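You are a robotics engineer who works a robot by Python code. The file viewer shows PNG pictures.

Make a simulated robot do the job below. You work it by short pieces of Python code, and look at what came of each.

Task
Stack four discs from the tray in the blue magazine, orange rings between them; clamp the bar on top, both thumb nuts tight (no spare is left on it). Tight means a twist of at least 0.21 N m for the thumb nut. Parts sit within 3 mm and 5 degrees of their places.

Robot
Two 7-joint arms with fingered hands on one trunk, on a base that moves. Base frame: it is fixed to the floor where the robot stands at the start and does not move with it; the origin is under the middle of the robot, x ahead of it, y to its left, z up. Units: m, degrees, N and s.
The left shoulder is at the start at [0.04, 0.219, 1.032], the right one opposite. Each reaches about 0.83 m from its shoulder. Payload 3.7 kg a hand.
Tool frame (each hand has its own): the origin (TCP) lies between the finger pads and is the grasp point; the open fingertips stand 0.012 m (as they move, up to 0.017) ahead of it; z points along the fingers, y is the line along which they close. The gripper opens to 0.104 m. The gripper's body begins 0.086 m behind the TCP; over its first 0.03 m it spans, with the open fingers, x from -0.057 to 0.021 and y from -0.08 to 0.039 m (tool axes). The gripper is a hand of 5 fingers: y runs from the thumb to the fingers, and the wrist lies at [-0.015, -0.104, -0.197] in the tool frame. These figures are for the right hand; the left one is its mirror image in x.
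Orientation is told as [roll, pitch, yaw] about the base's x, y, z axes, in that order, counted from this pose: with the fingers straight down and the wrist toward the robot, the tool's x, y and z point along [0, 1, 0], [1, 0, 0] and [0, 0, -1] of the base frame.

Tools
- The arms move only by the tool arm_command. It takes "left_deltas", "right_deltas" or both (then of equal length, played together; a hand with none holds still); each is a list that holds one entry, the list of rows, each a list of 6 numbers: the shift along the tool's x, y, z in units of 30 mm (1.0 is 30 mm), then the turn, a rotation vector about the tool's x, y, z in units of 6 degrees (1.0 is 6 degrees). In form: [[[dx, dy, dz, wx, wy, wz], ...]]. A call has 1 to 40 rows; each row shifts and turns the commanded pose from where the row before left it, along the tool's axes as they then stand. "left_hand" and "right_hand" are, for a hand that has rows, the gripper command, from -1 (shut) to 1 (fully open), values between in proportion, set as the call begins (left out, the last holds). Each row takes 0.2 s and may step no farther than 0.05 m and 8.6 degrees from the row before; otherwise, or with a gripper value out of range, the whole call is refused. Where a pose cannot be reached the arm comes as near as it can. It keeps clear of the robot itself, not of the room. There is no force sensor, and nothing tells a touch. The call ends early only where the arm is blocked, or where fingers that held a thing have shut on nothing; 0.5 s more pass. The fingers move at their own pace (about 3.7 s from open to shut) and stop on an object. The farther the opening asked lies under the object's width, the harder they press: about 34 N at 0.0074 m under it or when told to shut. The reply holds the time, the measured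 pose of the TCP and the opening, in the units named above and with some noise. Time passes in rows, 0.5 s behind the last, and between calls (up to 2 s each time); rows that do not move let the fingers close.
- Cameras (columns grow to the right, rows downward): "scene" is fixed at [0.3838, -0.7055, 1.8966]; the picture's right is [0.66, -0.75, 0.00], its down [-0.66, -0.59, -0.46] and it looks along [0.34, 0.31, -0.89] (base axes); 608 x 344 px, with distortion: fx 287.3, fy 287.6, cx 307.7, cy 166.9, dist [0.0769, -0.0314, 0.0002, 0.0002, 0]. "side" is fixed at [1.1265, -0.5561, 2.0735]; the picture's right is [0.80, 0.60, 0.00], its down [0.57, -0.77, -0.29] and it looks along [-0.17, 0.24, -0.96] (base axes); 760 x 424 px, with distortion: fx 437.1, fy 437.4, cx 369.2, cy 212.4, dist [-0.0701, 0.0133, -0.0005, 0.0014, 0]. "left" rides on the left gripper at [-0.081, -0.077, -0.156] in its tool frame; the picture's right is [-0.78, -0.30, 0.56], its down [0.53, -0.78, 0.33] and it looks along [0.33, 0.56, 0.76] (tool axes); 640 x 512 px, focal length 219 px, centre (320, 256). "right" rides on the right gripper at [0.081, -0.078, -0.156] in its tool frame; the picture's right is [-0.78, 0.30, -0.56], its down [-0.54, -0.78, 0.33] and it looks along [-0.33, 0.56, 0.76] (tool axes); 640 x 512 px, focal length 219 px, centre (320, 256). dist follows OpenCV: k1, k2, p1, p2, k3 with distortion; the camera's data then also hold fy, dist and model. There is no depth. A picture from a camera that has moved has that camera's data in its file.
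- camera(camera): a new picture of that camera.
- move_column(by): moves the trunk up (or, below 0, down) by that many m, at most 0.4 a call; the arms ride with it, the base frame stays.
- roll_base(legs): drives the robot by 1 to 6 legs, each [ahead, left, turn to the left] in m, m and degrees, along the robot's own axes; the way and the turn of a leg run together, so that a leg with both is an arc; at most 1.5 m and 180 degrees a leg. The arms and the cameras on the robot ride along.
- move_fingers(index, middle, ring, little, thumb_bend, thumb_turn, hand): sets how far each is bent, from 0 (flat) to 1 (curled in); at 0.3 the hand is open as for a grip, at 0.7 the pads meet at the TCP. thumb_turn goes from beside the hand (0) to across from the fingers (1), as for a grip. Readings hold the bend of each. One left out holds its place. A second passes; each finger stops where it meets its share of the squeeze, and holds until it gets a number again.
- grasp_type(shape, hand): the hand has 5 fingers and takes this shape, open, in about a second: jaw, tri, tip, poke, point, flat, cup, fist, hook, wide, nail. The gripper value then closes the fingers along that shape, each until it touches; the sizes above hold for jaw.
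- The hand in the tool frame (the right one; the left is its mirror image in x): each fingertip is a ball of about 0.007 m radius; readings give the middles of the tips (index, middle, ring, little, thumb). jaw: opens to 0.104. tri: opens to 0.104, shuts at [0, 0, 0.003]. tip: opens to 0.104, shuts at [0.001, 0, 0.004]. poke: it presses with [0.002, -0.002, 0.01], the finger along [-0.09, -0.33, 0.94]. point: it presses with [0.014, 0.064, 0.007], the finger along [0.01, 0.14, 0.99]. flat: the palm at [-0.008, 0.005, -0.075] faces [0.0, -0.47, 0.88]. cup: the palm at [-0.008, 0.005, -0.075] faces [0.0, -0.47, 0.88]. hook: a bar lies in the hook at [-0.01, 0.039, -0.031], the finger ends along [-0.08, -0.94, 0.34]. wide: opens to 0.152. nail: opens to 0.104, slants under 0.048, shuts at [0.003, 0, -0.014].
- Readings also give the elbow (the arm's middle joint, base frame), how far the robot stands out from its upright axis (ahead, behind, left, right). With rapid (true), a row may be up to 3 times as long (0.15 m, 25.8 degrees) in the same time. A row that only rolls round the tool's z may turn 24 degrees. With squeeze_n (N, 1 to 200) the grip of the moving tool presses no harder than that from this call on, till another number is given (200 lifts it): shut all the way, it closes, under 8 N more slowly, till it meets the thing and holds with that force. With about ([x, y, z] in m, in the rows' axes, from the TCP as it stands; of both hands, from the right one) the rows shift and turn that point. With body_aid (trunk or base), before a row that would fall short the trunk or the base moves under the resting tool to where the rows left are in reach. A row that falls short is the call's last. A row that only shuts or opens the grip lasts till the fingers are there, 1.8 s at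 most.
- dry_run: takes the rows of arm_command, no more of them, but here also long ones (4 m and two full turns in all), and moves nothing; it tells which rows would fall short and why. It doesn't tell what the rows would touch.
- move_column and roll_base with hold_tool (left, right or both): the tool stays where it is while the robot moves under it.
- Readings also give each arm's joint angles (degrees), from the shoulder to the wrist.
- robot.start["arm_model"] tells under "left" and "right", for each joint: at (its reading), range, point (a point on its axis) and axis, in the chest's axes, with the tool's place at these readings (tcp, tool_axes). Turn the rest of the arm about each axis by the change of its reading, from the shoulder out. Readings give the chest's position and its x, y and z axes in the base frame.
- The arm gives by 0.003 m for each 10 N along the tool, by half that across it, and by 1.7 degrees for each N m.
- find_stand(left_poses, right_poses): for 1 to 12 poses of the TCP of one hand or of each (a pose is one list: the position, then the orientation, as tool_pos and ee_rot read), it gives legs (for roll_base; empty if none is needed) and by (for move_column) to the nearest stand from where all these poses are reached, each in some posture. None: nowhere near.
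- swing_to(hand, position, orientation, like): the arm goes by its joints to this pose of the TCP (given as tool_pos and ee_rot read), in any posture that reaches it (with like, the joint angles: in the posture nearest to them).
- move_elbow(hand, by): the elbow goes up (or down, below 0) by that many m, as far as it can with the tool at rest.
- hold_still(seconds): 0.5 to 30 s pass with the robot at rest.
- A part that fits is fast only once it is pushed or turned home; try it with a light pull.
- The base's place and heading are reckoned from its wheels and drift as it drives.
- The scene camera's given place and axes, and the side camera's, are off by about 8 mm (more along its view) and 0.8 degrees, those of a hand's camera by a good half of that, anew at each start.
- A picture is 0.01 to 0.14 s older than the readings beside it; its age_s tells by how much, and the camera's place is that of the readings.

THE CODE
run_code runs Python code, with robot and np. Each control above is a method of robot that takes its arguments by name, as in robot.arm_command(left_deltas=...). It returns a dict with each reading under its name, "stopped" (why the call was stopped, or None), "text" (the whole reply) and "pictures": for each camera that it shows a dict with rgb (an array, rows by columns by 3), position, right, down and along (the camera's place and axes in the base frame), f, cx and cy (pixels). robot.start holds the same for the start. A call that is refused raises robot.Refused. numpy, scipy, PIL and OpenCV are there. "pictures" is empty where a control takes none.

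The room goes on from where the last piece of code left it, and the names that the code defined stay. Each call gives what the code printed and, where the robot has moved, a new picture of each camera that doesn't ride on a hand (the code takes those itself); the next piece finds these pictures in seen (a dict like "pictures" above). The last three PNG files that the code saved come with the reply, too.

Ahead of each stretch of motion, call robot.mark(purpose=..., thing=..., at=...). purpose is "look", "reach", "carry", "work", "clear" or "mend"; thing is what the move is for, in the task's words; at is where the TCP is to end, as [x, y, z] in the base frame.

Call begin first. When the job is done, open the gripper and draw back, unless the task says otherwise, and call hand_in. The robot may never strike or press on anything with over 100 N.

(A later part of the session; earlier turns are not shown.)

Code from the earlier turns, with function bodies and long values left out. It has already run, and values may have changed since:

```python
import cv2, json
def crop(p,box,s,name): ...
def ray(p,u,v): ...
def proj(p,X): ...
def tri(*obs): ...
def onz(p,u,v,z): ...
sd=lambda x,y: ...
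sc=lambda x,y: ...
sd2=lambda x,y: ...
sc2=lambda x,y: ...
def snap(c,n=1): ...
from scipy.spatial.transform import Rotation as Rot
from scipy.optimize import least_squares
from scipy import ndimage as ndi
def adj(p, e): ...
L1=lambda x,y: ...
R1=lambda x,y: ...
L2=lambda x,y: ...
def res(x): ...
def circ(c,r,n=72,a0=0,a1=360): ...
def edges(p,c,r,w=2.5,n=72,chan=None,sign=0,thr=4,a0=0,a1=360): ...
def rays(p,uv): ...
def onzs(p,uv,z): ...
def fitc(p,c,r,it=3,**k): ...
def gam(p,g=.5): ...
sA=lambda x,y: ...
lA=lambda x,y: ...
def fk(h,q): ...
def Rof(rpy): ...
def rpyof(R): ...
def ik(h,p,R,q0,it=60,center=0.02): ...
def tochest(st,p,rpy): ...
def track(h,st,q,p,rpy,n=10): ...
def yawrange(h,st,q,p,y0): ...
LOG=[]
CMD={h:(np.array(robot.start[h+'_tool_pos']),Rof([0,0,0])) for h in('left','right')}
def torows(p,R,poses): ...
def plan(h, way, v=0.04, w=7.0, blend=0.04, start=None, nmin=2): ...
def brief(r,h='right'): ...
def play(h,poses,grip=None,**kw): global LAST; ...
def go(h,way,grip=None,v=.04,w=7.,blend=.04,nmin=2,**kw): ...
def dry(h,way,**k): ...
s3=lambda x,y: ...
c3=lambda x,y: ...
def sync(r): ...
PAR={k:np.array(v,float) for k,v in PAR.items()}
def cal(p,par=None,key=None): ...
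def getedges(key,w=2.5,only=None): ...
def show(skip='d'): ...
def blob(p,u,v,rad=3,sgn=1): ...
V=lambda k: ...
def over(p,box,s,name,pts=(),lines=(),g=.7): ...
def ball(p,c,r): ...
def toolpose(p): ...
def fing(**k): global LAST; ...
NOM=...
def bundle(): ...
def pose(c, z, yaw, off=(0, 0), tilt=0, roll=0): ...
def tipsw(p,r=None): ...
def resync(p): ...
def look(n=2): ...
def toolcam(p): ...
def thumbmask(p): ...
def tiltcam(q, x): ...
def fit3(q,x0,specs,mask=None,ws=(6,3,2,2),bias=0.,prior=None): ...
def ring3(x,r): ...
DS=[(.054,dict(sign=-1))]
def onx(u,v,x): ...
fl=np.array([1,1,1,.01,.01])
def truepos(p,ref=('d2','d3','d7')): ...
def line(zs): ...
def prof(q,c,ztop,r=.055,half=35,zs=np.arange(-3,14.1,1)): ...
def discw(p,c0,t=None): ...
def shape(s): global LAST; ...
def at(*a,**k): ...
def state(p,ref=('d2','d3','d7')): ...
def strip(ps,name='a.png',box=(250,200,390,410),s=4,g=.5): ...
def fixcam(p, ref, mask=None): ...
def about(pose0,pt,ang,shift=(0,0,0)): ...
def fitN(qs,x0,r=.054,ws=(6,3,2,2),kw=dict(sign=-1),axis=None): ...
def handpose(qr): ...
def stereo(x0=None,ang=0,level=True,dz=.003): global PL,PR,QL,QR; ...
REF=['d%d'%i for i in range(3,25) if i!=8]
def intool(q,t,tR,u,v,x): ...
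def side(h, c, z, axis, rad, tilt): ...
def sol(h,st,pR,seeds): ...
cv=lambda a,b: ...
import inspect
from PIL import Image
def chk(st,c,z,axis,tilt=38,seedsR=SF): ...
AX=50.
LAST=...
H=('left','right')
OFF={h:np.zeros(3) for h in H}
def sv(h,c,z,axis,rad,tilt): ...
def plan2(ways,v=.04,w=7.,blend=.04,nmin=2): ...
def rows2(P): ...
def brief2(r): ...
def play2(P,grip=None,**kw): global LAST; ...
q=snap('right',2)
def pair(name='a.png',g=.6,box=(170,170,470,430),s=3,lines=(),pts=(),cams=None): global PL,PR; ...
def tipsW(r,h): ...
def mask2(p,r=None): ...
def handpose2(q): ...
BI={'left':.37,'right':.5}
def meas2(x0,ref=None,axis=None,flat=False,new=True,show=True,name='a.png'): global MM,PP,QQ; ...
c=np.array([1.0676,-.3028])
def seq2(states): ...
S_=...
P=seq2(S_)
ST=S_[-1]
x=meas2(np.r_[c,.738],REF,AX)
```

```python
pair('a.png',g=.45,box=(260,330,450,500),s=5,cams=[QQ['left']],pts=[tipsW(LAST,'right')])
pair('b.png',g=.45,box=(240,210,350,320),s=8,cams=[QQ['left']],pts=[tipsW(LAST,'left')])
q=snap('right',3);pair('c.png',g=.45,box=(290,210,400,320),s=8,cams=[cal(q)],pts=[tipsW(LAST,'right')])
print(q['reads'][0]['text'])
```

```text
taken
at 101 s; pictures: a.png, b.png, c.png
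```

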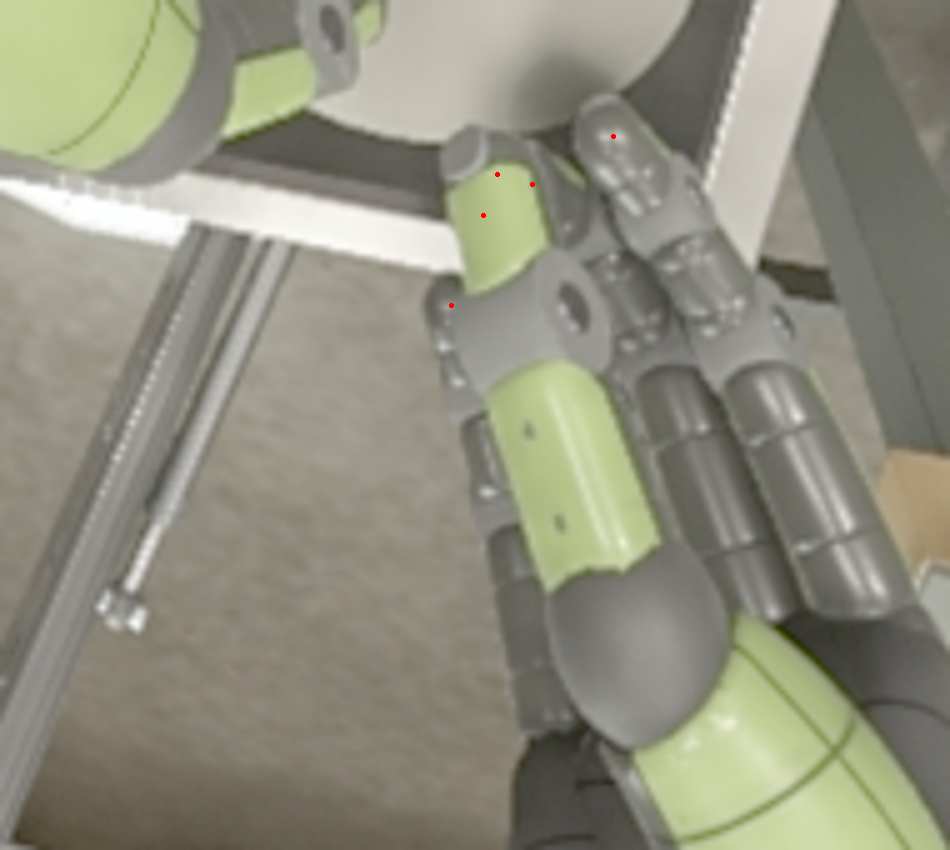

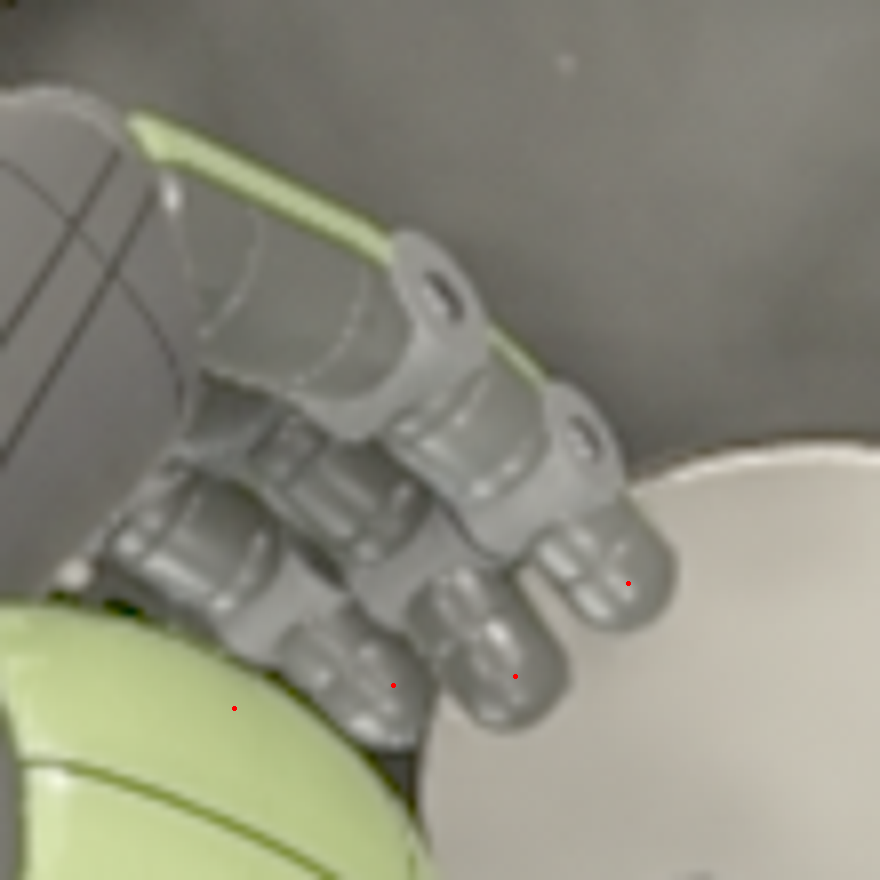

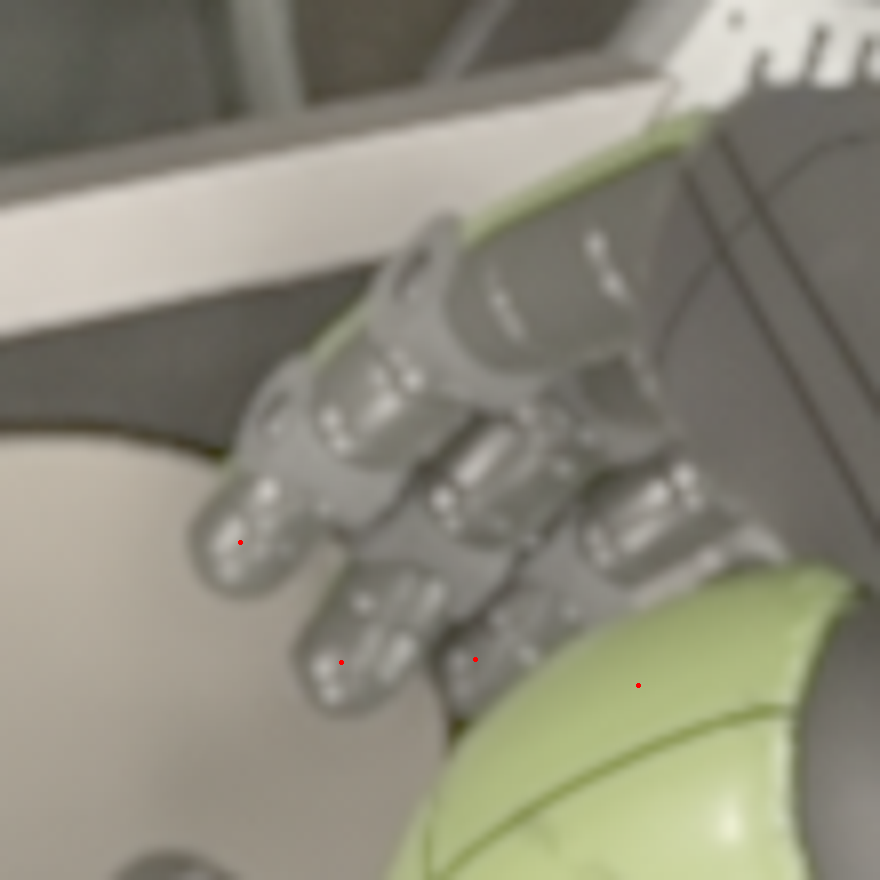

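```python
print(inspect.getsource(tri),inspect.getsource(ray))
t,tR=handpose2(QQ['right'])
def tri2(qs,uvs):
    A=np.zeros((3,3));b=np.zeros(3)
    for q,uv in zip(qs,uvs):
        d=rays(q,np.array([uv],float))[0];d=d/np.linalg.norm(d);M=np.eye(3)-np.outer(d,d);A+=M;b+=M@q['position']
    X=np.linalg.solve(A,b);return X,[np.round(np.ravel(proj(q,X))-uv,1) for q,uv in zip(qs,uvs)]
for n,a,b in[('dip',(695,195),(277,408)),('pip',(785,325),(410,270))]:
    X,e=tri2([QQ['left'],QQ['right']],[np.array(a)/5+[260,330]-.5,np.array(b)/8+[290,210]-.5]);print(n,tR.T@(X-t),e)
print(LAST['right_fingertips'][0])
# joint centres seen in own camera, on the finger's plane
def onx(h,uv,x):
    q=adj(NOM[h],PAR['m_'+h]);d=rays(q,np.array([uv],float))[0];return q['position']+d*(x-q['position'][0])/d[0]
for n,uv,xx in[('idx dip',(535,475),-.006),('idx pip',(385,345),-.007),('mid dip',(415,575),.011),('mid pip',(250,420),.011),('ring dip',(270,615),.027)]:
    print(n,onx('left',np.array(uv)/8+[240,210]-.5,xx))
print(LAST['left_fingertips'])
```

```text
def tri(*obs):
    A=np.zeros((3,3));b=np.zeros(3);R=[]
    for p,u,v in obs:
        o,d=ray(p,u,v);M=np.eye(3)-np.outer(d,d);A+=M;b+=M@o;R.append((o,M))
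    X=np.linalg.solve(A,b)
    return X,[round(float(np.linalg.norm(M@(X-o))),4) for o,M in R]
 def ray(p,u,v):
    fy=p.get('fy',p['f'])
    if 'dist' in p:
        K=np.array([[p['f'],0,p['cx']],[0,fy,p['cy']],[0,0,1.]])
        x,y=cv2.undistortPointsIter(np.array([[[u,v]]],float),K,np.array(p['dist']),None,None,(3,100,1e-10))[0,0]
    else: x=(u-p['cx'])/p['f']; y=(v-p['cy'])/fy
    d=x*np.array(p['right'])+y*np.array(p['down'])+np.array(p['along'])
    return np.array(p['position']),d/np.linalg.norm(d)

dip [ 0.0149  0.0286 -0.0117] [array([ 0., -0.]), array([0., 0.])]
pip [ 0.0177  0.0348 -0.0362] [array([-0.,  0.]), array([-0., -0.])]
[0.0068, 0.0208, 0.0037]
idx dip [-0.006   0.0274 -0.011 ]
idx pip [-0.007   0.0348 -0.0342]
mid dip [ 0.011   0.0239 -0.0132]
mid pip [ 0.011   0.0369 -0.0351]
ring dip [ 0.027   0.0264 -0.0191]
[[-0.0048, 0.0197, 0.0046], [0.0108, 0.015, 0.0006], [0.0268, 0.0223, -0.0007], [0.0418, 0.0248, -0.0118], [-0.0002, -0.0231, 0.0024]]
at 101 s; pictures: none, as the robot has not moved
```

```python
TIP={'right':np.array([-.0025,.0248,.0042]),'left':np.array([.0025,.0248,.0042])}
TL=33
W={h:[sv(h,c,.733,AX,.067,TL)] for h in H}
P=plan2(W,w=4,nmin=5)
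Pc={h:P[h]+plan(h,[sv(h,c,.719,AX,.052,TL)],start=P[h][-1],nmin=4)for h in H}
d=robot.dry_run(**rows2(Pc))['text'];print(d)
if d.startswith('every'):
    robot.mark(purpose='mend',thing='disc in the tray',at=[float(v) for v in P['right'][-1][0]])
    r=play2(P,grip={h:-.327 for h in H})
    x=meas2(np.r_[c,.7245],REF,AX)
```

```text
every row is in reach
left fingertips at the last pose, as now bent (base frame): [[1.104, -0.27, 0.721], [1.09, -0.261, 0.726], [1.081, -0.246, 0.723], [1.076, -0.23, 0.731], [1.077, -0.294, 0.745]]
right fingertips at the last pose, as now bent (base frame): [[1.043, -0.346, 0.722], [1.034, -0.332, 0.728], [1.015, -0.328, 0.724], [0.998, -0.325, 0.733], [1.062, -0.315, 0.746]]
t 102.7 stop None chest z 1.1425 base [0.604, -0.1509, -14.6]
  left [ 1.1011 -0.2668  0.7481] [-0.2, 33.1, 49.8] err [-0.1  1.9  0.2] q [  72.   13.  -94.   70. -108.   79.  -56.] tips [-0.0061  0.0241  0.0043] [0.0104 0.0242 0.0039] w [ 1.1173 -0.2571  0.7314  1.1049 -0.2463  0.7316]
  right [ 1.0388 -0.3425  0.7495] [-0.3, 33.0, -129.9] err [-0.  -0.6 -0.5] q [  76.   26. -102.   91. -104.   77.    4.] tips [0.0058 0.0236 0.0042] [-0.0111  0.0254  0.0038] w [ 1.032  -0.3596  0.7331  1.0179 -0.3501  0.7325]
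disc [ 1.0681 -0.302   0.7243 -0.021   0.6096] 153 160
  left true-cmd [0.4 1.5 2.5] rot [-0.1 33.  49.9] mono-stereo [ 0.  -0.1 -0.2] tip z [0.7337 0.7339] 
     tips r [66.6 66.6 73.7] lat [-9.3  7.2] z rel top [10.  10.1 12.5]
  right true-cmd [-0.5  0.7 -0.3] rot [  -0.2   33.1 -130. ] mono-stereo [-0.2  0.1  0.1] tip z [0.7333 0.7327] 
     tips r [67.2 69.  74.5] lat [-8.1  8.8] z rel top [ 8.6  7.9 11.5]
at 103 s; pictures: scene, side, a.png
```

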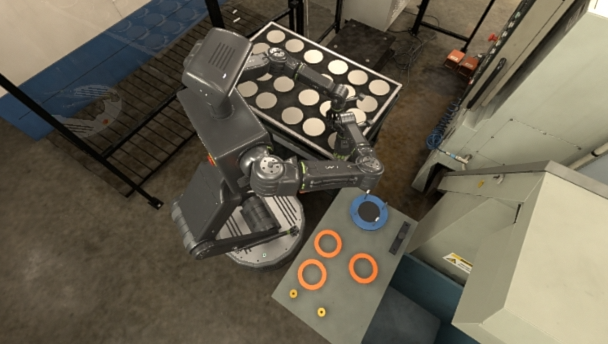

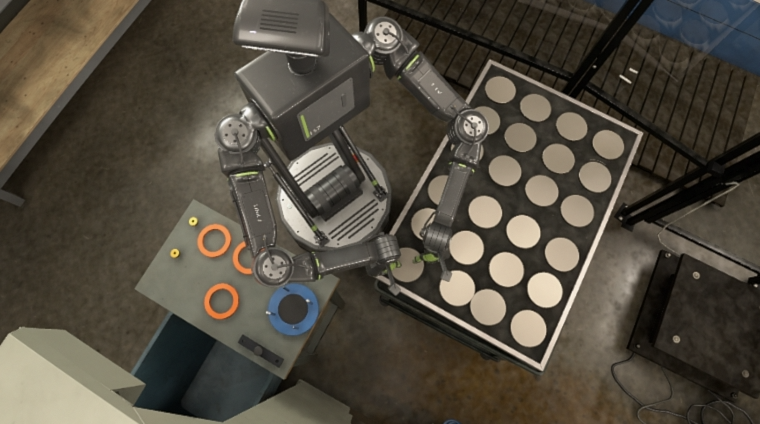

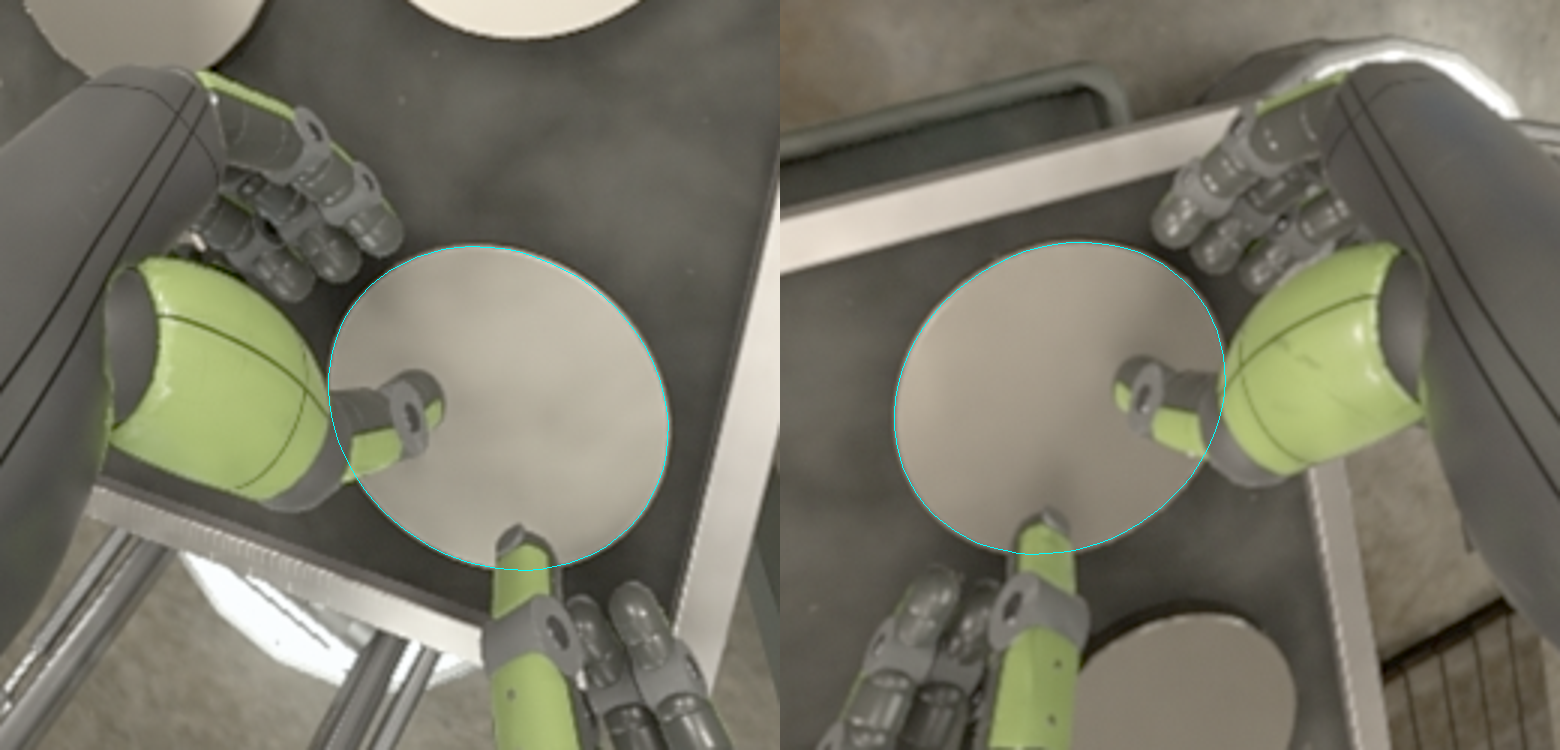

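```python
c=np.array([1.0681,-.3022])
def step(zr,t=None,ax=None,cc=None):
    global ST
    cc=c if cc is None else cc
    S_=[(*cc,z,AX if ax is None else ax,rad,TL if t is None else t) for z,rad in zr];r=play2(seq2(S_));ST=S_[-1];return r
robot.mark(purpose='reach',thing='disc in the tray',at=[float(v) for v in sv('right',c,.719,AX,.054,TL)[:3]])
r=step([(.729,.066),(.724,.064),(.7205,.0625),(.719,.062)])
x=meas2(x,REF,AX,show=False)
```

```text
t 103.8 stop None chest z 1.1426 base [0.604, -0.1509, -14.6]
  left [ 1.0982 -0.2695  0.736 ] [-0.3, 33.0, 49.8] err [-0.3  2.4  2.1] q [  71.   12.  -94.   68. -108.   78.  -56.] tips [-0.0061  0.0241  0.0043] [0.0112 0.0243 0.0025] w [ 1.1144 -0.2598  0.7193  1.1019 -0.2478  0.7206]
  right [ 1.0404 -0.3372  0.7374] [-0.2, 33.0, -129.8] err [-2.2  0.2  1.4] q [  74.   24. -102.   88. -104.   76.    3.] tips [0.0058 0.0236 0.0042] [-0.0112  0.0237  0.0037] w [ 1.0336 -0.3543  0.721   1.0203 -0.3438  0.7214]
disc [ 1.068  -0.302   0.7248 -0.529   0.7368] 121 123
  left true-cmd [0.7 1.7 4.5] rot [-0.2 33.1 49.8] mono-stereo [ 0.  -0.1 -0.1] tip z [0.7217 0.723 ] 
     tips r [63.  63.9 70.2] lat [-9.6  7.7] z rel top [-2.1 -0.8  0.6]
  right true-cmd [-0.7  1.2  0.7] rot [  -0.1   33.  -129.9] mono-stereo [-0.2  0.2  0. ] tip z [0.7204 0.7208] 
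     tips r [61.  61.6 68.8] lat [-7.9  9.1] z rel top [-5.3 -5.  -2.4]
at 104 s; pictures: scene, side
```

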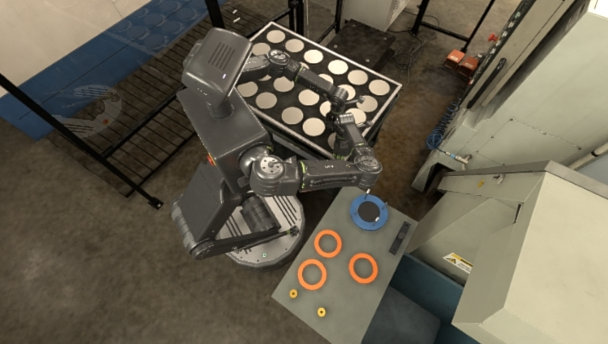

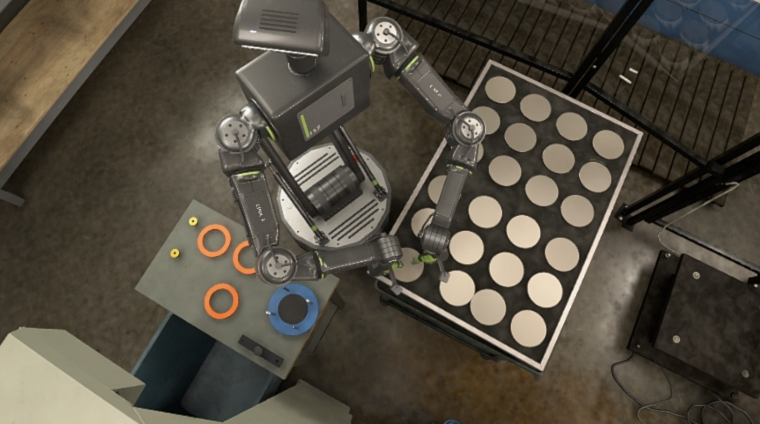

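```python
r=step([(.7195,.060),(.7195,.058),(.7193,.056),(.719,.0545)])
x=meas2(x,REF,AX,show=False)
```

```text
t 105.0 stop None chest z 1.1431 base [0.604, -0.1509, -14.6]
  left [ 1.0948 -0.2717  0.739 ] [-0.4, 32.5, 50.0] err [1.2 5.9 5.1] q [  71.   12.  -94.   68. -109.   78.  -55.] tips [-0.0052  0.0251  0.0039] [0.011  0.0247 0.0039] w [ 1.1111 -0.2604  0.7223  1.0984 -0.2503  0.7224]
  right [ 1.0448 -0.3345  0.7376] [-0.1, 32.4, -130.0] err [-2.6 -2.8  1.6] q [  74.   23. -102.   87. -104.   76.    3.] tips [0.0058 0.0255 0.0032] [-0.0118  0.0259  0.0032] w [ 1.0365 -0.3534  0.7212  1.0228 -0.3424  0.721 ]
disc [ 1.068  -0.302   0.7244 -0.2199  0.8719] 109 113
  left true-cmd [2.8 4.3 5.3] rot [-0.3 32.5 49.9] mono-stereo [-0.  -0.2 -0.3] tip z [0.7225 0.7226] 
     tips r [59.9 59.4 66.3] lat [-8.6  7.6] z rel top [-1.1 -1.1  1.6]
  right true-cmd [-2.6 -2.9  2.1] rot [  -0.    32.4 -130. ] mono-stereo [-0.2  0.   0.2] tip z [0.7218 0.7215] 
     tips r [60.4 60.7 65.6] lat [-9.   8.6] z rel top [-3.3 -3.7 -0.3]
at 105 s; pictures: scene, side
```

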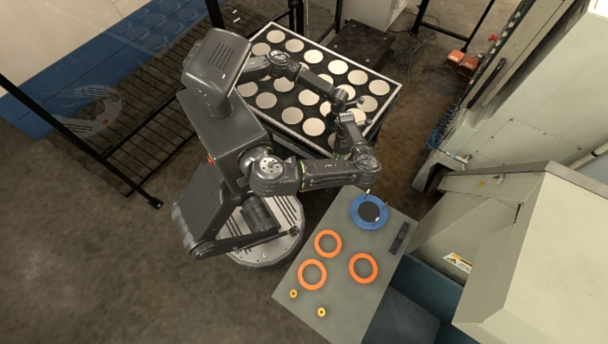

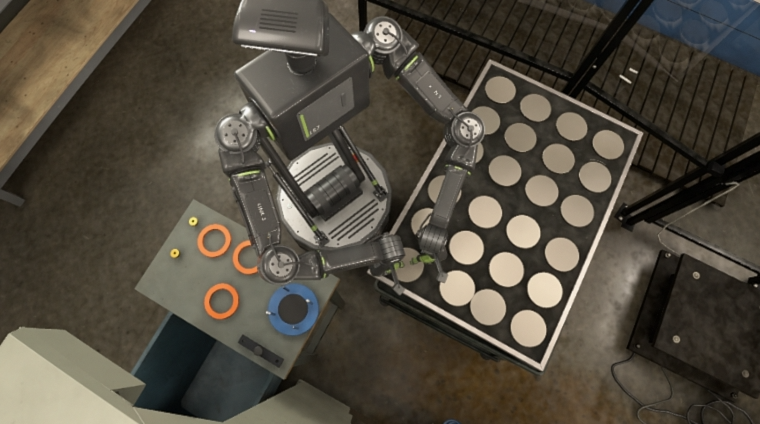

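```python
robot.mark(purpose='carry',thing='disc',at=[float(v) for v in sv('right',c,.85,AX,.054,TL)[:3]])
r=step([(.7205,.054),(.722,.0535)])
x=meas2(x,REF,AX,show=False)
```

```text
t 105.9 stop None chest z 1.1421 base [0.604, -0.1509, -14.6]
  left [ 1.0946 -0.2743  0.7383] [-0.2, 32.6, 50.0] err [1.6 4.1 1.4] q [  71.   12.  -94.   69. -109.   78.  -55.] tips [-0.0064  0.0262  0.0043] [0.011  0.0259 0.0038] w [ 1.1122 -0.2633  0.7206  1.0989 -0.2521  0.7211]
  right [ 1.0456 -0.3349  0.7387] [-0.3, 32.4, -130.0] err [-2.4 -4.  -0.3] q [  74.   23. -102.   87. -104.   76.    3.] tips [0.0065 0.026  0.0041] [-0.0113  0.0275  0.0044] w [ 1.0379 -0.3542  0.7213  1.0235 -0.3436  0.7203]
disc [ 1.0681 -0.302   0.7244 -0.3867  0.8295] 108 108
  left true-cmd [3.  4.3 2.9] rot [-0.1 32.6 50. ] mono-stereo [-0.  -0.1 -0.1] tip z [0.7221 0.7227] 
     tips r [59.8 59.5 65.4] lat [-9.9  7.5] z rel top [-1.3 -0.9  2.4]
  right true-cmd [-2.6 -2.7 -1.2] rot [  -0.2   32.4 -130. ] mono-stereo [-0.1  0.   0.1] tip z [0.7205 0.7195] 
     tips r [59.3 60.2 64.6] lat [-9.5  8.3] z rel top [-4.7 -5.8 -0.5]
at 106 s; pictures: scene, side
```

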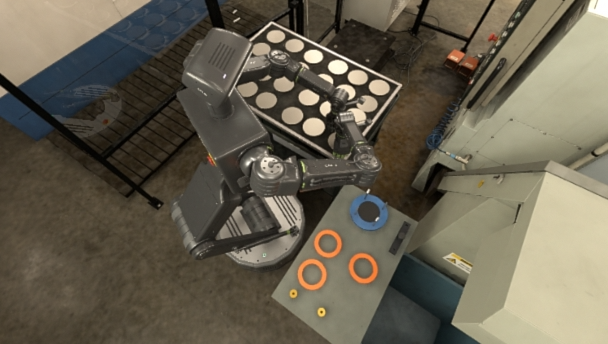

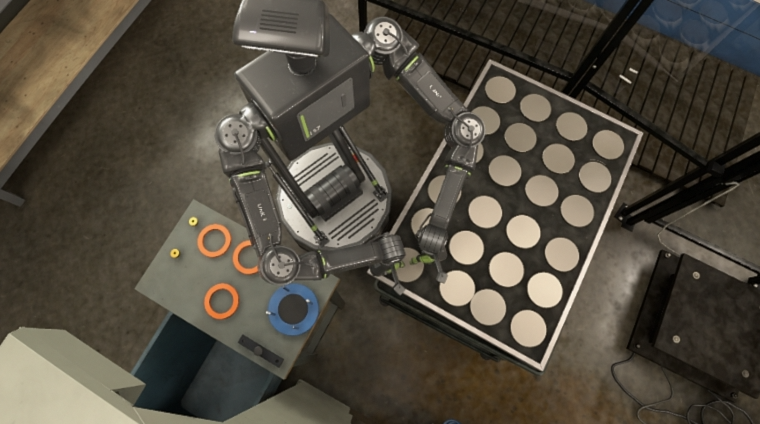

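```python
r=step([(.7233,.0532),(.7245,.0528)])
x=meas2(x,REF,AX,show=False)
```

```text
t 106.8 stop None chest z 1.1421 base [0.6041, -0.1509, -14.6]
  left [ 1.0943 -0.2726  0.7402] [-0.1, 32.4, 50.1] err [1.7 6.3 0.8] q [  71.   12.  -94.   69. -109.   78.  -55.] tips [-0.0064  0.0262  0.0043] [0.0105 0.0271 0.0041] w [ 1.1119 -0.2615  0.7225  1.0995 -0.25    0.7222]
  right [ 1.0456 -0.335   0.7392] [-0.5, 32.2, -130.1] err [-2.9 -4.6 -2.3] q [  74.   23. -102.   87. -104.   77.    3.] tips [0.0065 0.026  0.0041] [-0.0113  0.0275  0.0044] w [ 1.0378 -0.3543  0.7218  1.0234 -0.3437  0.7209]
disc [ 1.068  -0.3015  0.724  -0.2683  1.0442] 108 108
  left true-cmd [2.9 5.2 1.3] rot [ 0.1 32.5 50.1] mono-stereo [ 0.1 -0.1 -0. ] tip z [0.723  0.7227] 
     tips r [59.5 60.  65.2] lat [-9.5  7.4] z rel top [-0.  -0.5  3.7]
  right true-cmd [-3.1 -3.1 -2.8] rot [  -0.3   32.2 -130.1] mono-stereo [-0.2  0.   0.1] tip z [0.7214 0.7204] 
     tips r [59.6 60.4 64.8] lat [-9.7  8.1] z rel top [-3.4 -4.6  0.6]
at 107 s; pictures: scene, side
```

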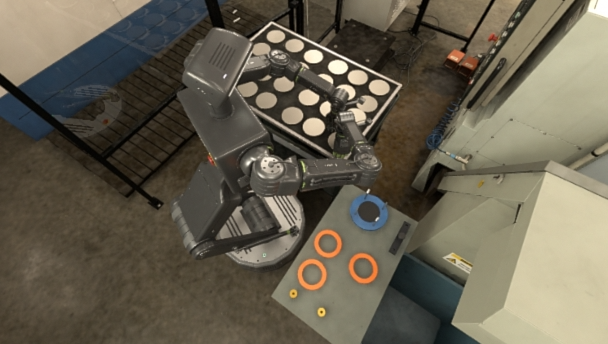

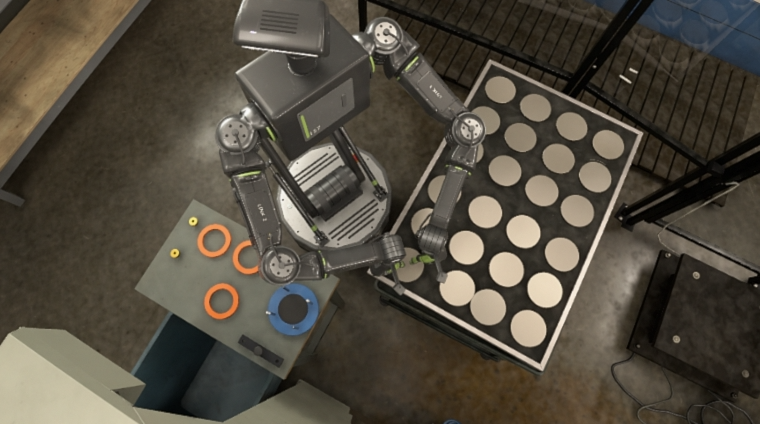

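```python
HIST=[(ST,dict(PP),dict(QQ),dict(MM),x.copy(),LAST,snap('side',3))]
for r in LOG[-8:]:
    print(r['time'],r['chest position'],r['chest axes'][2])
    for h in H:print('  ',h,r[h+'_joint angles'],r[h+'_elbow'],r[h+'_bend'],r[h+'_gripper_width'])
for rad in(.05,.048,.046,.043):
    print(rad,robot.dry_run(**rows2(seq2([(*c,.7245,AX,rad,TL)])))['text'][:200])
```

```text
96.6 [0.6071, -0.1528, 1.1435] [0.0026, -0.001, 1.0]
   left [71.9, 15.6, -91.3, 70.1, -104.5, 78.2, -59.2] [1.0003, 0.044, 1.0451] [0.58, 0.59, 0.59, 0.58, 0.59, 1.0] 0.0286
   right [75.9, 29.9, -101.2, 95.4, -104.6, 73.2, 4.6] [0.8189, -0.5789, 1.0713] [0.59, 0.58, 0.58, 0.58, 0.59, 1.0] 0.0299
98.9 [0.6056, -0.1537, 1.1429] [0.0013, -0.0009, 1.0]
   left [70.0, 12.9, -92.5, 67.2, -106.1, 76.5, -58.5] [0.994, 0.0291, 1.0344] [0.58, 0.58, 0.59, 0.58, 0.59, 1.0] 0.0312
   right [73.9, 26.3, -101.7, 90.2, -105.3, 72.5, 3.7] [0.828, -0.5635, 1.0549] [0.58, 0.57, 0.58, 0.58, 0.59, 1.0] 0.031
100.8 [0.6062, -0.1546, 1.1425] [0.0022, -0.001, 1.0]
   left [68.5, 16.4, -87.5, 66.8, -98.7, 74.5, -65.9] [0.9946, 0.0467, 1.0285] [0.6, 0.65, 0.59, 0.58, 0.59, 1.0] 0.0279
   right [72.4, 33.2, -99.3, 97.3, -108.7, 63.8, 3.6] [0.8023, -0.5908, 1.0564] [0.6, 0.68, 0.58, 0.58, 0.59, 1.0] 0.028
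102.7 [0.6066, -0.1548, 1.1425] [0.0026, -0.0011, 1.0]
   left [72.0, 13.1, -93.7, 69.8, -107.6, 78.7, -56.0] [0.9982, 0.0261, 1.0443] [0.57, 0.57, 0.56, 0.57, 0.57, 1.0] 0.0349
   right [75.6, 25.6, -101.6, 90.7, -103.5, 76.7, 3.8] [0.837, -0.5607, 1.067] [0.57, 0.56, 0.56, 0.57, 0.58, 1.0] 0.0332
103.8 [0.606, -0.1545, 1.1426] [0.0021, -0.0008, 1.0]
   left [70.8, 12.0, -94.3, 68.0, -108.3, 77.5, -56.2] [0.995, 0.0223, 1.0397] [0.58, 0.57, 0.56, 0.57, 0.57, 1.0] 0.0349
   right [74.2, 24.1, -102.0, 88.2, -104.3, 75.6, 3.3] [0.8363, -0.555, 1.0587] [0.57, 0.57, 0.57, 0.57, 0.58, 1.0] 0.0332
105.0 [0.6055, -0.1536, 1.1431] [0.0012, -0.0008, 1.0]
   left [70.9, 11.5, -94.5, 68.3, -108.7, 77.8, -55.1] [0.9921, 0.0179, 1.0388] [0.56, 0.56, 0.56, 0.57, 0.57, 1.0] 0.0344
   right [74.3, 22.9, -101.8, 86.7, -103.8, 76.3, 3.1] [0.8388, -0.5486, 1.058] [0.56, 0.55, 0.57, 0.57, 0.57, 1.0] 0.0339
105.9 [0.6062, -0.1547, 1.1421] [0.0024, -0.0013, 1.0]
   left [71.0, 11.6, -94.5, 68.6, -108.6, 78.0, -55.0] [0.9959, 0.0188, 1.0378] [0.55, 0.55, 0.56, 0.57, 0.57, 1.0] 0.0362
   right [74.5, 22.8, -101.8, 86.9, -103.6, 76.5, 3.2] [0.8406, -0.5481, 1.0603] [0.55, 0.55, 0.57, 0.57, 0.57, 1.0] 0.0359
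106.8 [0.6066, -0.1543, 1.1421] [0.0031, -0.0015, 1.0]
   left [71.2, 11.6, -94.5, 69.0, -108.6, 78.3, -54.6] [0.9945, 0.0205, 1.0392] [0.56, 0.54, 0.56, 0.57, 0.57, 1.0] 0.0364
   right [74.5, 22.8, -101.7, 86.9, -103.5, 76.7, 3.2] [0.8406, -0.5481, 1.0603] [0.56, 0.54, 0.57, 0.57, 0.57, 1.0] 0.0353
0.05 every row is in reach
left fingertips at the last pose, as now bent (base frame): [[1.107, -0.267, 0.723], [1.094, -0.256, 0.722], [1.082, -0.245, 0.727], [1.076, -0.229, 0.736], [1.074, -0.297, 0.752
0.048 every row is in reach
left fingertips at the last pose, as now bent (base frame): [[1.105, -0.269, 0.723], [1.093, -0.257, 0.722], [1.081, -0.247, 0.727], [1.075, -0.231, 0.736], [1.073, -0.298, 0.752
0.046 every row is in reach
left fingertips at the last pose, as now bent (base frame): [[1.104, -0.271, 0.723], [1.092, -0.259, 0.722], [1.08, -0.248, 0.727], [1.073, -0.232, 0.736], [1.072, -0.3, 0.752]]

0.043 every row is in reach
left fingertips at the last pose, as now bent (base frame): [[1.102, -0.273, 0.723], [1.09, -0.261, 0.722], [1.078, -0.251, 0.727], [1.072, -0.235, 0.736], [1.07, -0.302, 0.752]]
at 107 s; pictures: scene, side
```

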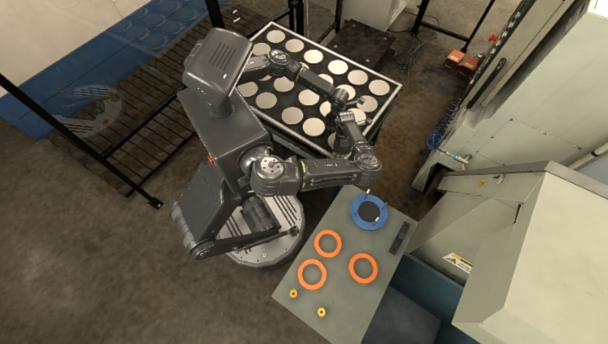

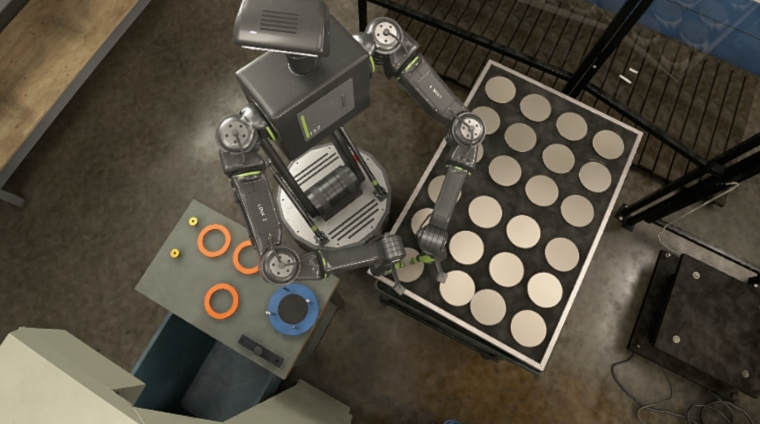

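```python
Rz=Rot.from_euler('z',-14.42,degrees=True).as_matrix();o=np.array([.606,-.154,1.1425])
cm={102.7:(.733,.067,[1.0676,-.3028]),103.8:(.719,.062,c),105.0:(.719,.0545,c),105.9:(.722,.0535,c),106.8:(.7245,.0528,c)}
for h in H:
    e0=None
    for r in LOG[-5:]:
        z,rad,cc=cm[r['time']];v=sv(h,cc,z,AX,rad,TL);t,R,pts,axs=fk(h,r[h+'_joint angles']);tw=Rz@t+o;Rw=Rz@R
        e=np.r_[tw-v[:3],Rot.from_matrix(Rw@Rof(v[3:]).T).as_rotvec()]
        if e0 is None:e0=e
        e=e-e0;A=Rot.from_euler('z',AX,degrees=True).as_matrix()
        J=np.vstack([Rz@np.cross(axs,t-pts).T,Rz@axs.T])
        print(h,r['time'],np.round(A.T@e[:3]*1e3,1),np.round(np.degrees(A.T@e[3:]),2),'dq',np.round(np.degrees(np.linalg.pinv(J)@e),2))
    tip=t+R@TIP[h];Jt=Rz@np.cross(axs,tip-pts).T
    print('  tau/F out',Jt.T@A[:,0]*(1 if h=='left' else -1),' tau/F down',-Jt[2],'null',np.linalg.svd(J)[2][-1])
```

```text
left 102.7 [0. 0. 0.] [0. 0. 0.] dq [0. 0. 0. 0. 0. 0. 0.]
left 103.8 [ 0.9 -0.4  0.5] [ 0.08 -0.1   0.03] dq [ 0.09 -0.05  0.01 -0.18  0.07  0.14 -0.12]
left 105.0 [ 4.3 -0.7  1.2] [-0.03 -0.53  0.22] dq [ 0.26  0.18 -0.11 -0.03 -0.16  0.25  0.08]
left 105.9 [ 5.   0.3 -0.8] [ 0.08 -0.54  0.17] dq [ 0.09  0.24 -0.2  -0.13 -0.19  0.13 -0.08]
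left 106.8 [ 4.7  0.6 -1.3] [ 0.08 -0.66  0.22] dq [ 0.07  0.2  -0.28 -0.05 -0.31  0.16  0.13]
  tau/F out [ 0.1815  0.6016 -0.1527 -0.3482 -0.1883  0.1389  0.0125]  tau/F down [-0.4687  0.0645 -0.2767 -0.0682  0.008   0.0112 -0.0011] null [ 0.3779 -0.0291 -0.6477  0.0001  0.525  -0.3797  0.1305]
right 102.7 [0. 0. 0.] [0. 0. 0.] dq [0. 0. 0. 0. 0. 0. 0.]
right 103.8 [-0.7 -0.1  0.3] [-0.    0.05 -0.03] dq [ 0.04  0.09 -0.01  0.09  0.02  0.06  0.02]
right 105.0 [-3.3 -1.6  0.9] [ 0.02  0.59 -0.25] dq [ 0.22  0.19 -0.07  0.    0.29  0.56 -0.  ]
right 105.9 [-3.6 -0.3 -0.4] [ 0.09  0.65 -0.13] dq [ 0.09  0.15 -0.16  0.06  0.21  0.5   0.02]
right 106.8 [-4.5 -0.1 -2.4] [ 0.17  0.76 -0.19] dq [-0.1   0.16 -0.26 -0.09  0.17  0.4  -0.03]
  tau/F out [-0.1816  0.409  -0.3273 -0.0884  0.0171  0.2389  0.0124]  tau/F down [-0.4205  0.0355 -0.2845 -0.0565  0.0112 -0.0029 -0.001 ] null [ 0.4439 -0.0846 -0.646   0.0001  0.418  -0.4382  0.1081]
at 107 s; pictures: none, as the robot has not moved
```

```python
def defl(r=None):
    r=r or LAST
    for h in H:
        def E(r,p,R0):
            hd=r['robot x, y, heading'];Rz=Rot.from_euler('z',hd[2]+.18,degrees=True).as_matrix();o=np.array([hd[0],hd[1],1.1425])
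            t,R,_,_=fk(h,r[h+'_joint angles']);return np.r_[Rz.T@(Rz@t+o-p),Rz.T@Rot.from_matrix(Rz@R@R0.T).as_rotvec()],Rz
        v=sv0[h];e0,_=E(R0free,v[:3],Rof(v[3:]));e,Rz=E(r,*CMD[h]);e=e-e0;A=Rot.from_euler('z',ST[3],degrees=True).as_matrix().T@Rz
        print('  give',h,np.round(A@e[:3]*1e3,1),np.round(np.degrees(A@e[3:]),2),'bend',r[h+'_bend'][:3])
R0free=LOG[-5];sv0={h:sv(h,[1.0676,-.3028],.733,AX,.067,TL) for h in H}
def keep():HIST.append((ST,dict(PP),dict(QQ),dict(MM),x.copy(),LAST,snap('side',3)))
def slip(k0=0):
    # how far the disc has moved in each hand since HIST[k0], in mm along the world axes of the squeeze
    for h in H:
        out=[]
        for k in(k0,-1):
            _,pp,qq,mm,_,_,_=HIST[k];q=dict(HIST[k0][2][h]);q['fl']=pp[h]['fl'];x0=HIST[k0][4]
            out.append(fit3(q,x0,DS,mm[h]|HIST[k0][3][h]|HIST[-1][3][h],bias=BI[h],prior=fl)[0])
        print('  disc in',h,np.round(Rot.from_euler('z',-HIST[k0][0][3],degrees=True).apply((out[1]-out[0])[:3])*1e3,1))
S_=[(*c,z,AX,rad,t) for z,rad,t in[(.7245,.0515,33.1),(.7245,.0495,33.4),(.7245,.047,33.7),(.7248,.045,34),(.725,.044,34.2)]]
r=play2(seq2(S_));ST=S_[-1];defl()
x=meas2(x,REF,AX);keep();slip()
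```

```text
t 108.3 stop None chest z 1.1433 base [0.604, -0.1509, -14.6]
  left [ 1.0935 -0.2722  0.7397] [0.2, 32.4, 50.6] err [ 6.4 13.2 -0.6] q [  71.   12.  -94.   69. -108.   79.  -54.] tips [-0.0058  0.0267  0.0037] [0.0108 0.0276 0.0043] w [ 1.111  -0.26    0.7223  1.0985 -0.2491  0.7213]
  right [ 1.0471 -0.3331  0.7395] [-0.2, 32.3, -130.5] err [-6.8 -9.2 -2.9] q [  74.   22. -102.   86. -104.   77.    4.] tips [0.0065 0.026  0.0041] [-0.0109  0.0275  0.0037] w [ 1.0392 -0.3523  0.7221  1.025  -0.3422  0.7217]
  give left [13.1  1.2 -2.3] [ 0.44 -1.85  0.52] bend [0.55, 0.54, 0.56]
  give right [-11.4  -1.2  -3. ] [ 0.06  1.98 -0.69] bend [0.55, 0.54, 0.57]
disc [ 1.0685 -0.3007  0.7239 -0.1798  0.9975] 105 106
  left true-cmd [ 7.8 11.9  1. ] rot [ 0.3 32.5 50.7] mono-stereo [ 0.  -0.1 -0.3] tip z [0.7238 0.7229] 
     tips r [59.  59.3 64.2] lat [-8.3  8.3] z rel top [ 0.8 -0.3  4.3]
  right true-cmd [-6.9 -8.5 -2.7] rot [  -0.1   32.2 -130.5] mono-stereo [-0.2 -0.1  0.3] tip z [0.7223 0.7219] 
     tips r [58.9 59.7 63.6] lat [-10.3   7.1] z rel top [-2.2 -2.9  1.7]
  disc in left [ 0.9 -0.1 -1.2]
  disc in right [-1.1  1.  -0.7]
at 108 s; pictures: scene, side, a.png
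```

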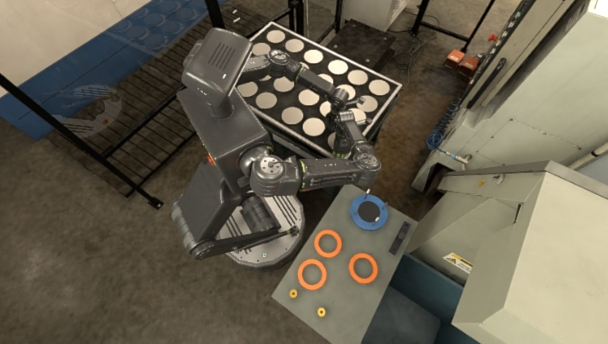

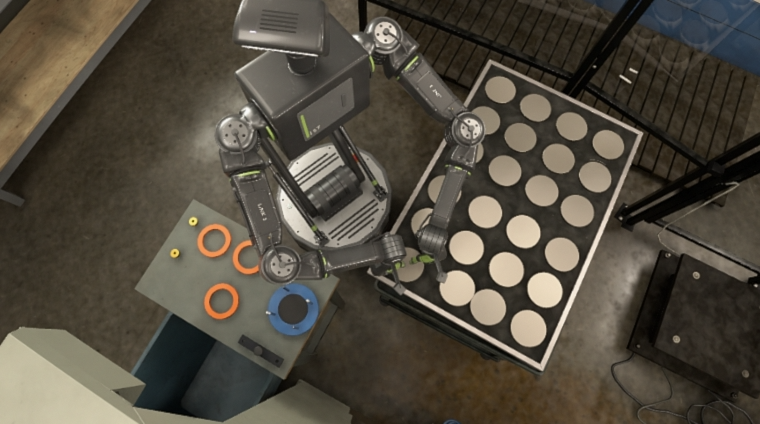

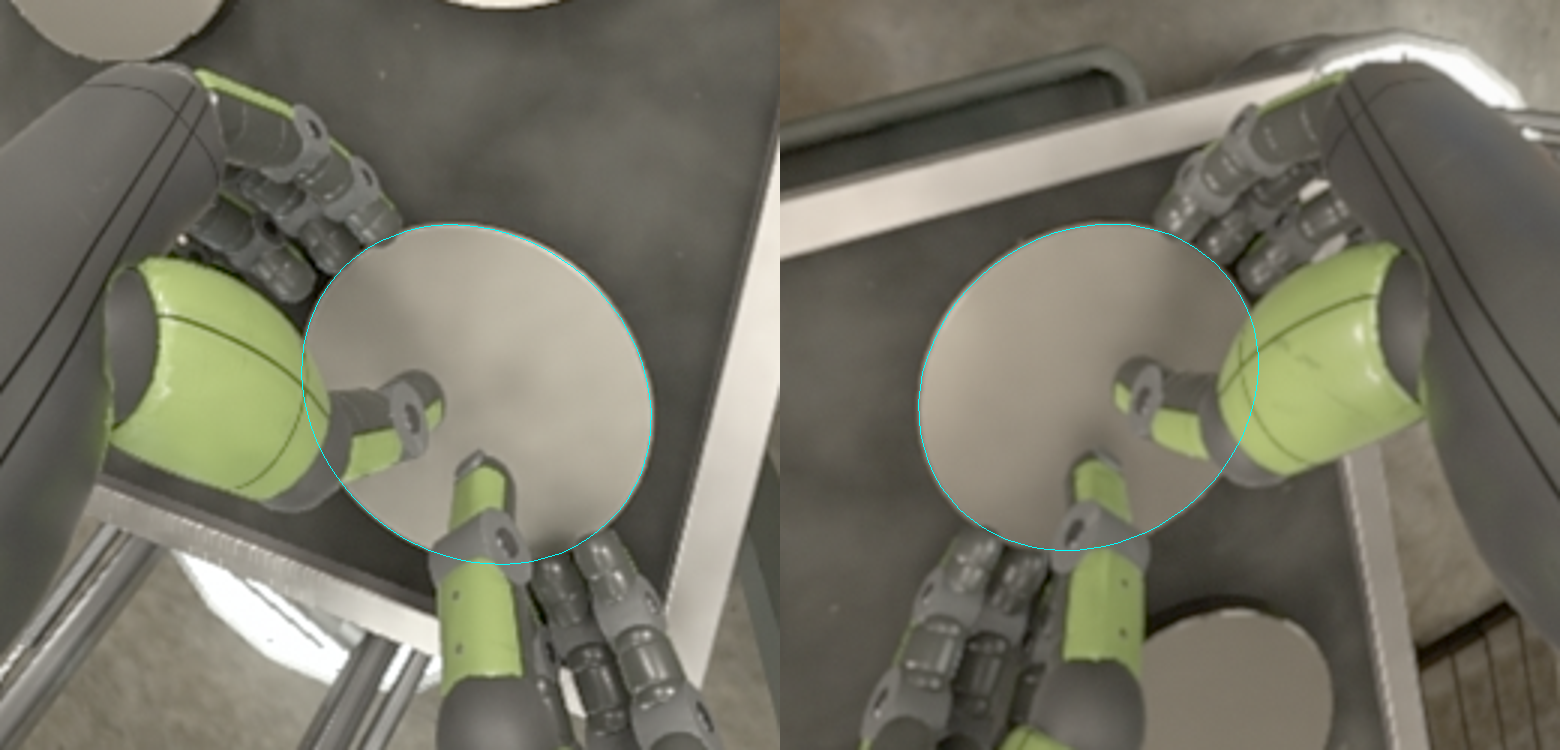

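```python
TRAY=np.array([(0.980,-0.394),(1.579,-0.320),(1.471,.577),(0.872,0.503)])
def dense(qa,ma,pb,mb,region,z=.7235,e0=None):
    # pose of picture pb's camera, by matching it with qa on a level plane
    ga=ndi.gaussian_filter(np.log(qa['fl'].mean(2)+15),.8);gb=ndi.gaussian_filter(np.log(pb['fl'].mean(2)+15),.8)
    ga=ga-ndi.gaussian_filter(ga,4);gb=gb-ndi.gaussian_filter(gb,4)
    gm=np.hypot(*np.gradient(ga));m=cv2.dilate((ma|mb).astype(np.uint8),np.ones((7,7),np.uint8))
    v,u=np.nonzero((gm>.03)&(m==0));k=(u>6)&(u<633)&(v>6)&(v<505);u,v=u[k],v[k];uv=np.c_[u,v].astype(float)
    X=onzs(qa,uv,z);k=region(X)&(rays(qa,uv)[:,2]<0);X,u,v=X[k],u[k],v[k]
    def F(e):
        w=proj(adj(qa,e),X);return ndi.map_coordinates(gb,[w[:,1],w[:,0]],order=1,mode='nearest')-ga[v,u]
    s=least_squares(F,np.zeros(6) if e0 is None else e0,loss='cauchy',f_scale=.05,x_scale=[.001]*3+[.004]*3,diff_step=None)
    q=adj(qa,s.x);q['fl']=pb['fl'];q['rgb']=pb['rgb'];return q,len(u),np.median(np.abs(s.fun))
from matplotlib.path import Path as MPath
```

```text
Traceback (most recent call last):
  File "code88", line 14, in <module>
    from matplotlib.path import Path as MPath
ModuleNotFoundError: No module named 'matplotlib'
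at 108 s; pictures: none, as the robot has not moved
```

```python
def intray(X):
    k=np.ones(len(X),bool)
    for a,b in zip(TRAY,np.roll(TRAY,-1,0)):
        n=np.array([-(b-a)[1],(b-a)[0]]);n/=np.linalg.norm(n);k&=(X[:,:2]-a)@n>-.004
    return k&(np.linalg.norm(X[:,:2]-c,axis=1)>.061)
def rel(k0,k1):
    A=Rot.from_euler('z',-HIST[k0][0][3],degrees=True)
    for h in H:
        qa=HIST[k0][2][h];m=HIST[k0][3][h]|HIST[k1][3][h];qb,n,e=dense(qa,m,HIST[k1][1][h],m,intray)
        (ta,Ra),(tb,Rb)=handpose2(qa),handpose2(qb)
        xa=fit3(qa,HIST[k0][4],DS,m,bias=BI[h],prior=fl)[0];xb=fit3(qb,np.r_[HIST[k1][4][:3],HIST[k0][4][3:]],DS,m,bias=BI[h],prior=fl)[0]
        print(h,n,round(e,3),'tip moved',np.round(A.apply(tb+Rb@TIP[h]-ta-Ra@TIP[h])*1e3,2),'rot',np.round(A.apply(Rot.from_matrix(Rb@Ra.T).as_rotvec(degrees=True)),2),'disc moved',np.round(A.apply((xb-xa)[:3])*1e3,2))
rel(0,1)
print(LAST['chest position'],LAST['chest axes'])
ims=[np.hstack([np.array(Image.fromarray(gam(HIST[k][1][h],.5)).crop(b).resize((720,800),Image.BICUBIC)) for h,b in(('left',(270,230,450,430)),('right',(190,230,370,430)))]) for k in(0,1)]
Image.fromarray(ims[0]).save('a.png');Image.fromarray(ims[1]).save('b.png')
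Image.fromarray(np.clip(128+3*(ims[1].astype(int)-ims[0]),0,255).astype(np.uint8)).save('c.png')
```

```text
left 41736 0.009 tip moved [-0.41  0.76  0.84] rot [0.2  0.   0.35] disc moved [ 0.57  0.29 -0.16]
right 18927 0.01 tip moved [ 1.68 -0.2   0.72] rot [-0.16 -0.07 -0.48] disc moved [0.68 0.3  0.07]
[0.6067, -0.1536, 1.1433] [[0.9685, -0.249, -0.0025], [0.249, 0.9685, 0.0006], [0.0023, -0.0012, 1.0]]
at 108 s; pictures: a.png, b.png, c.png
```

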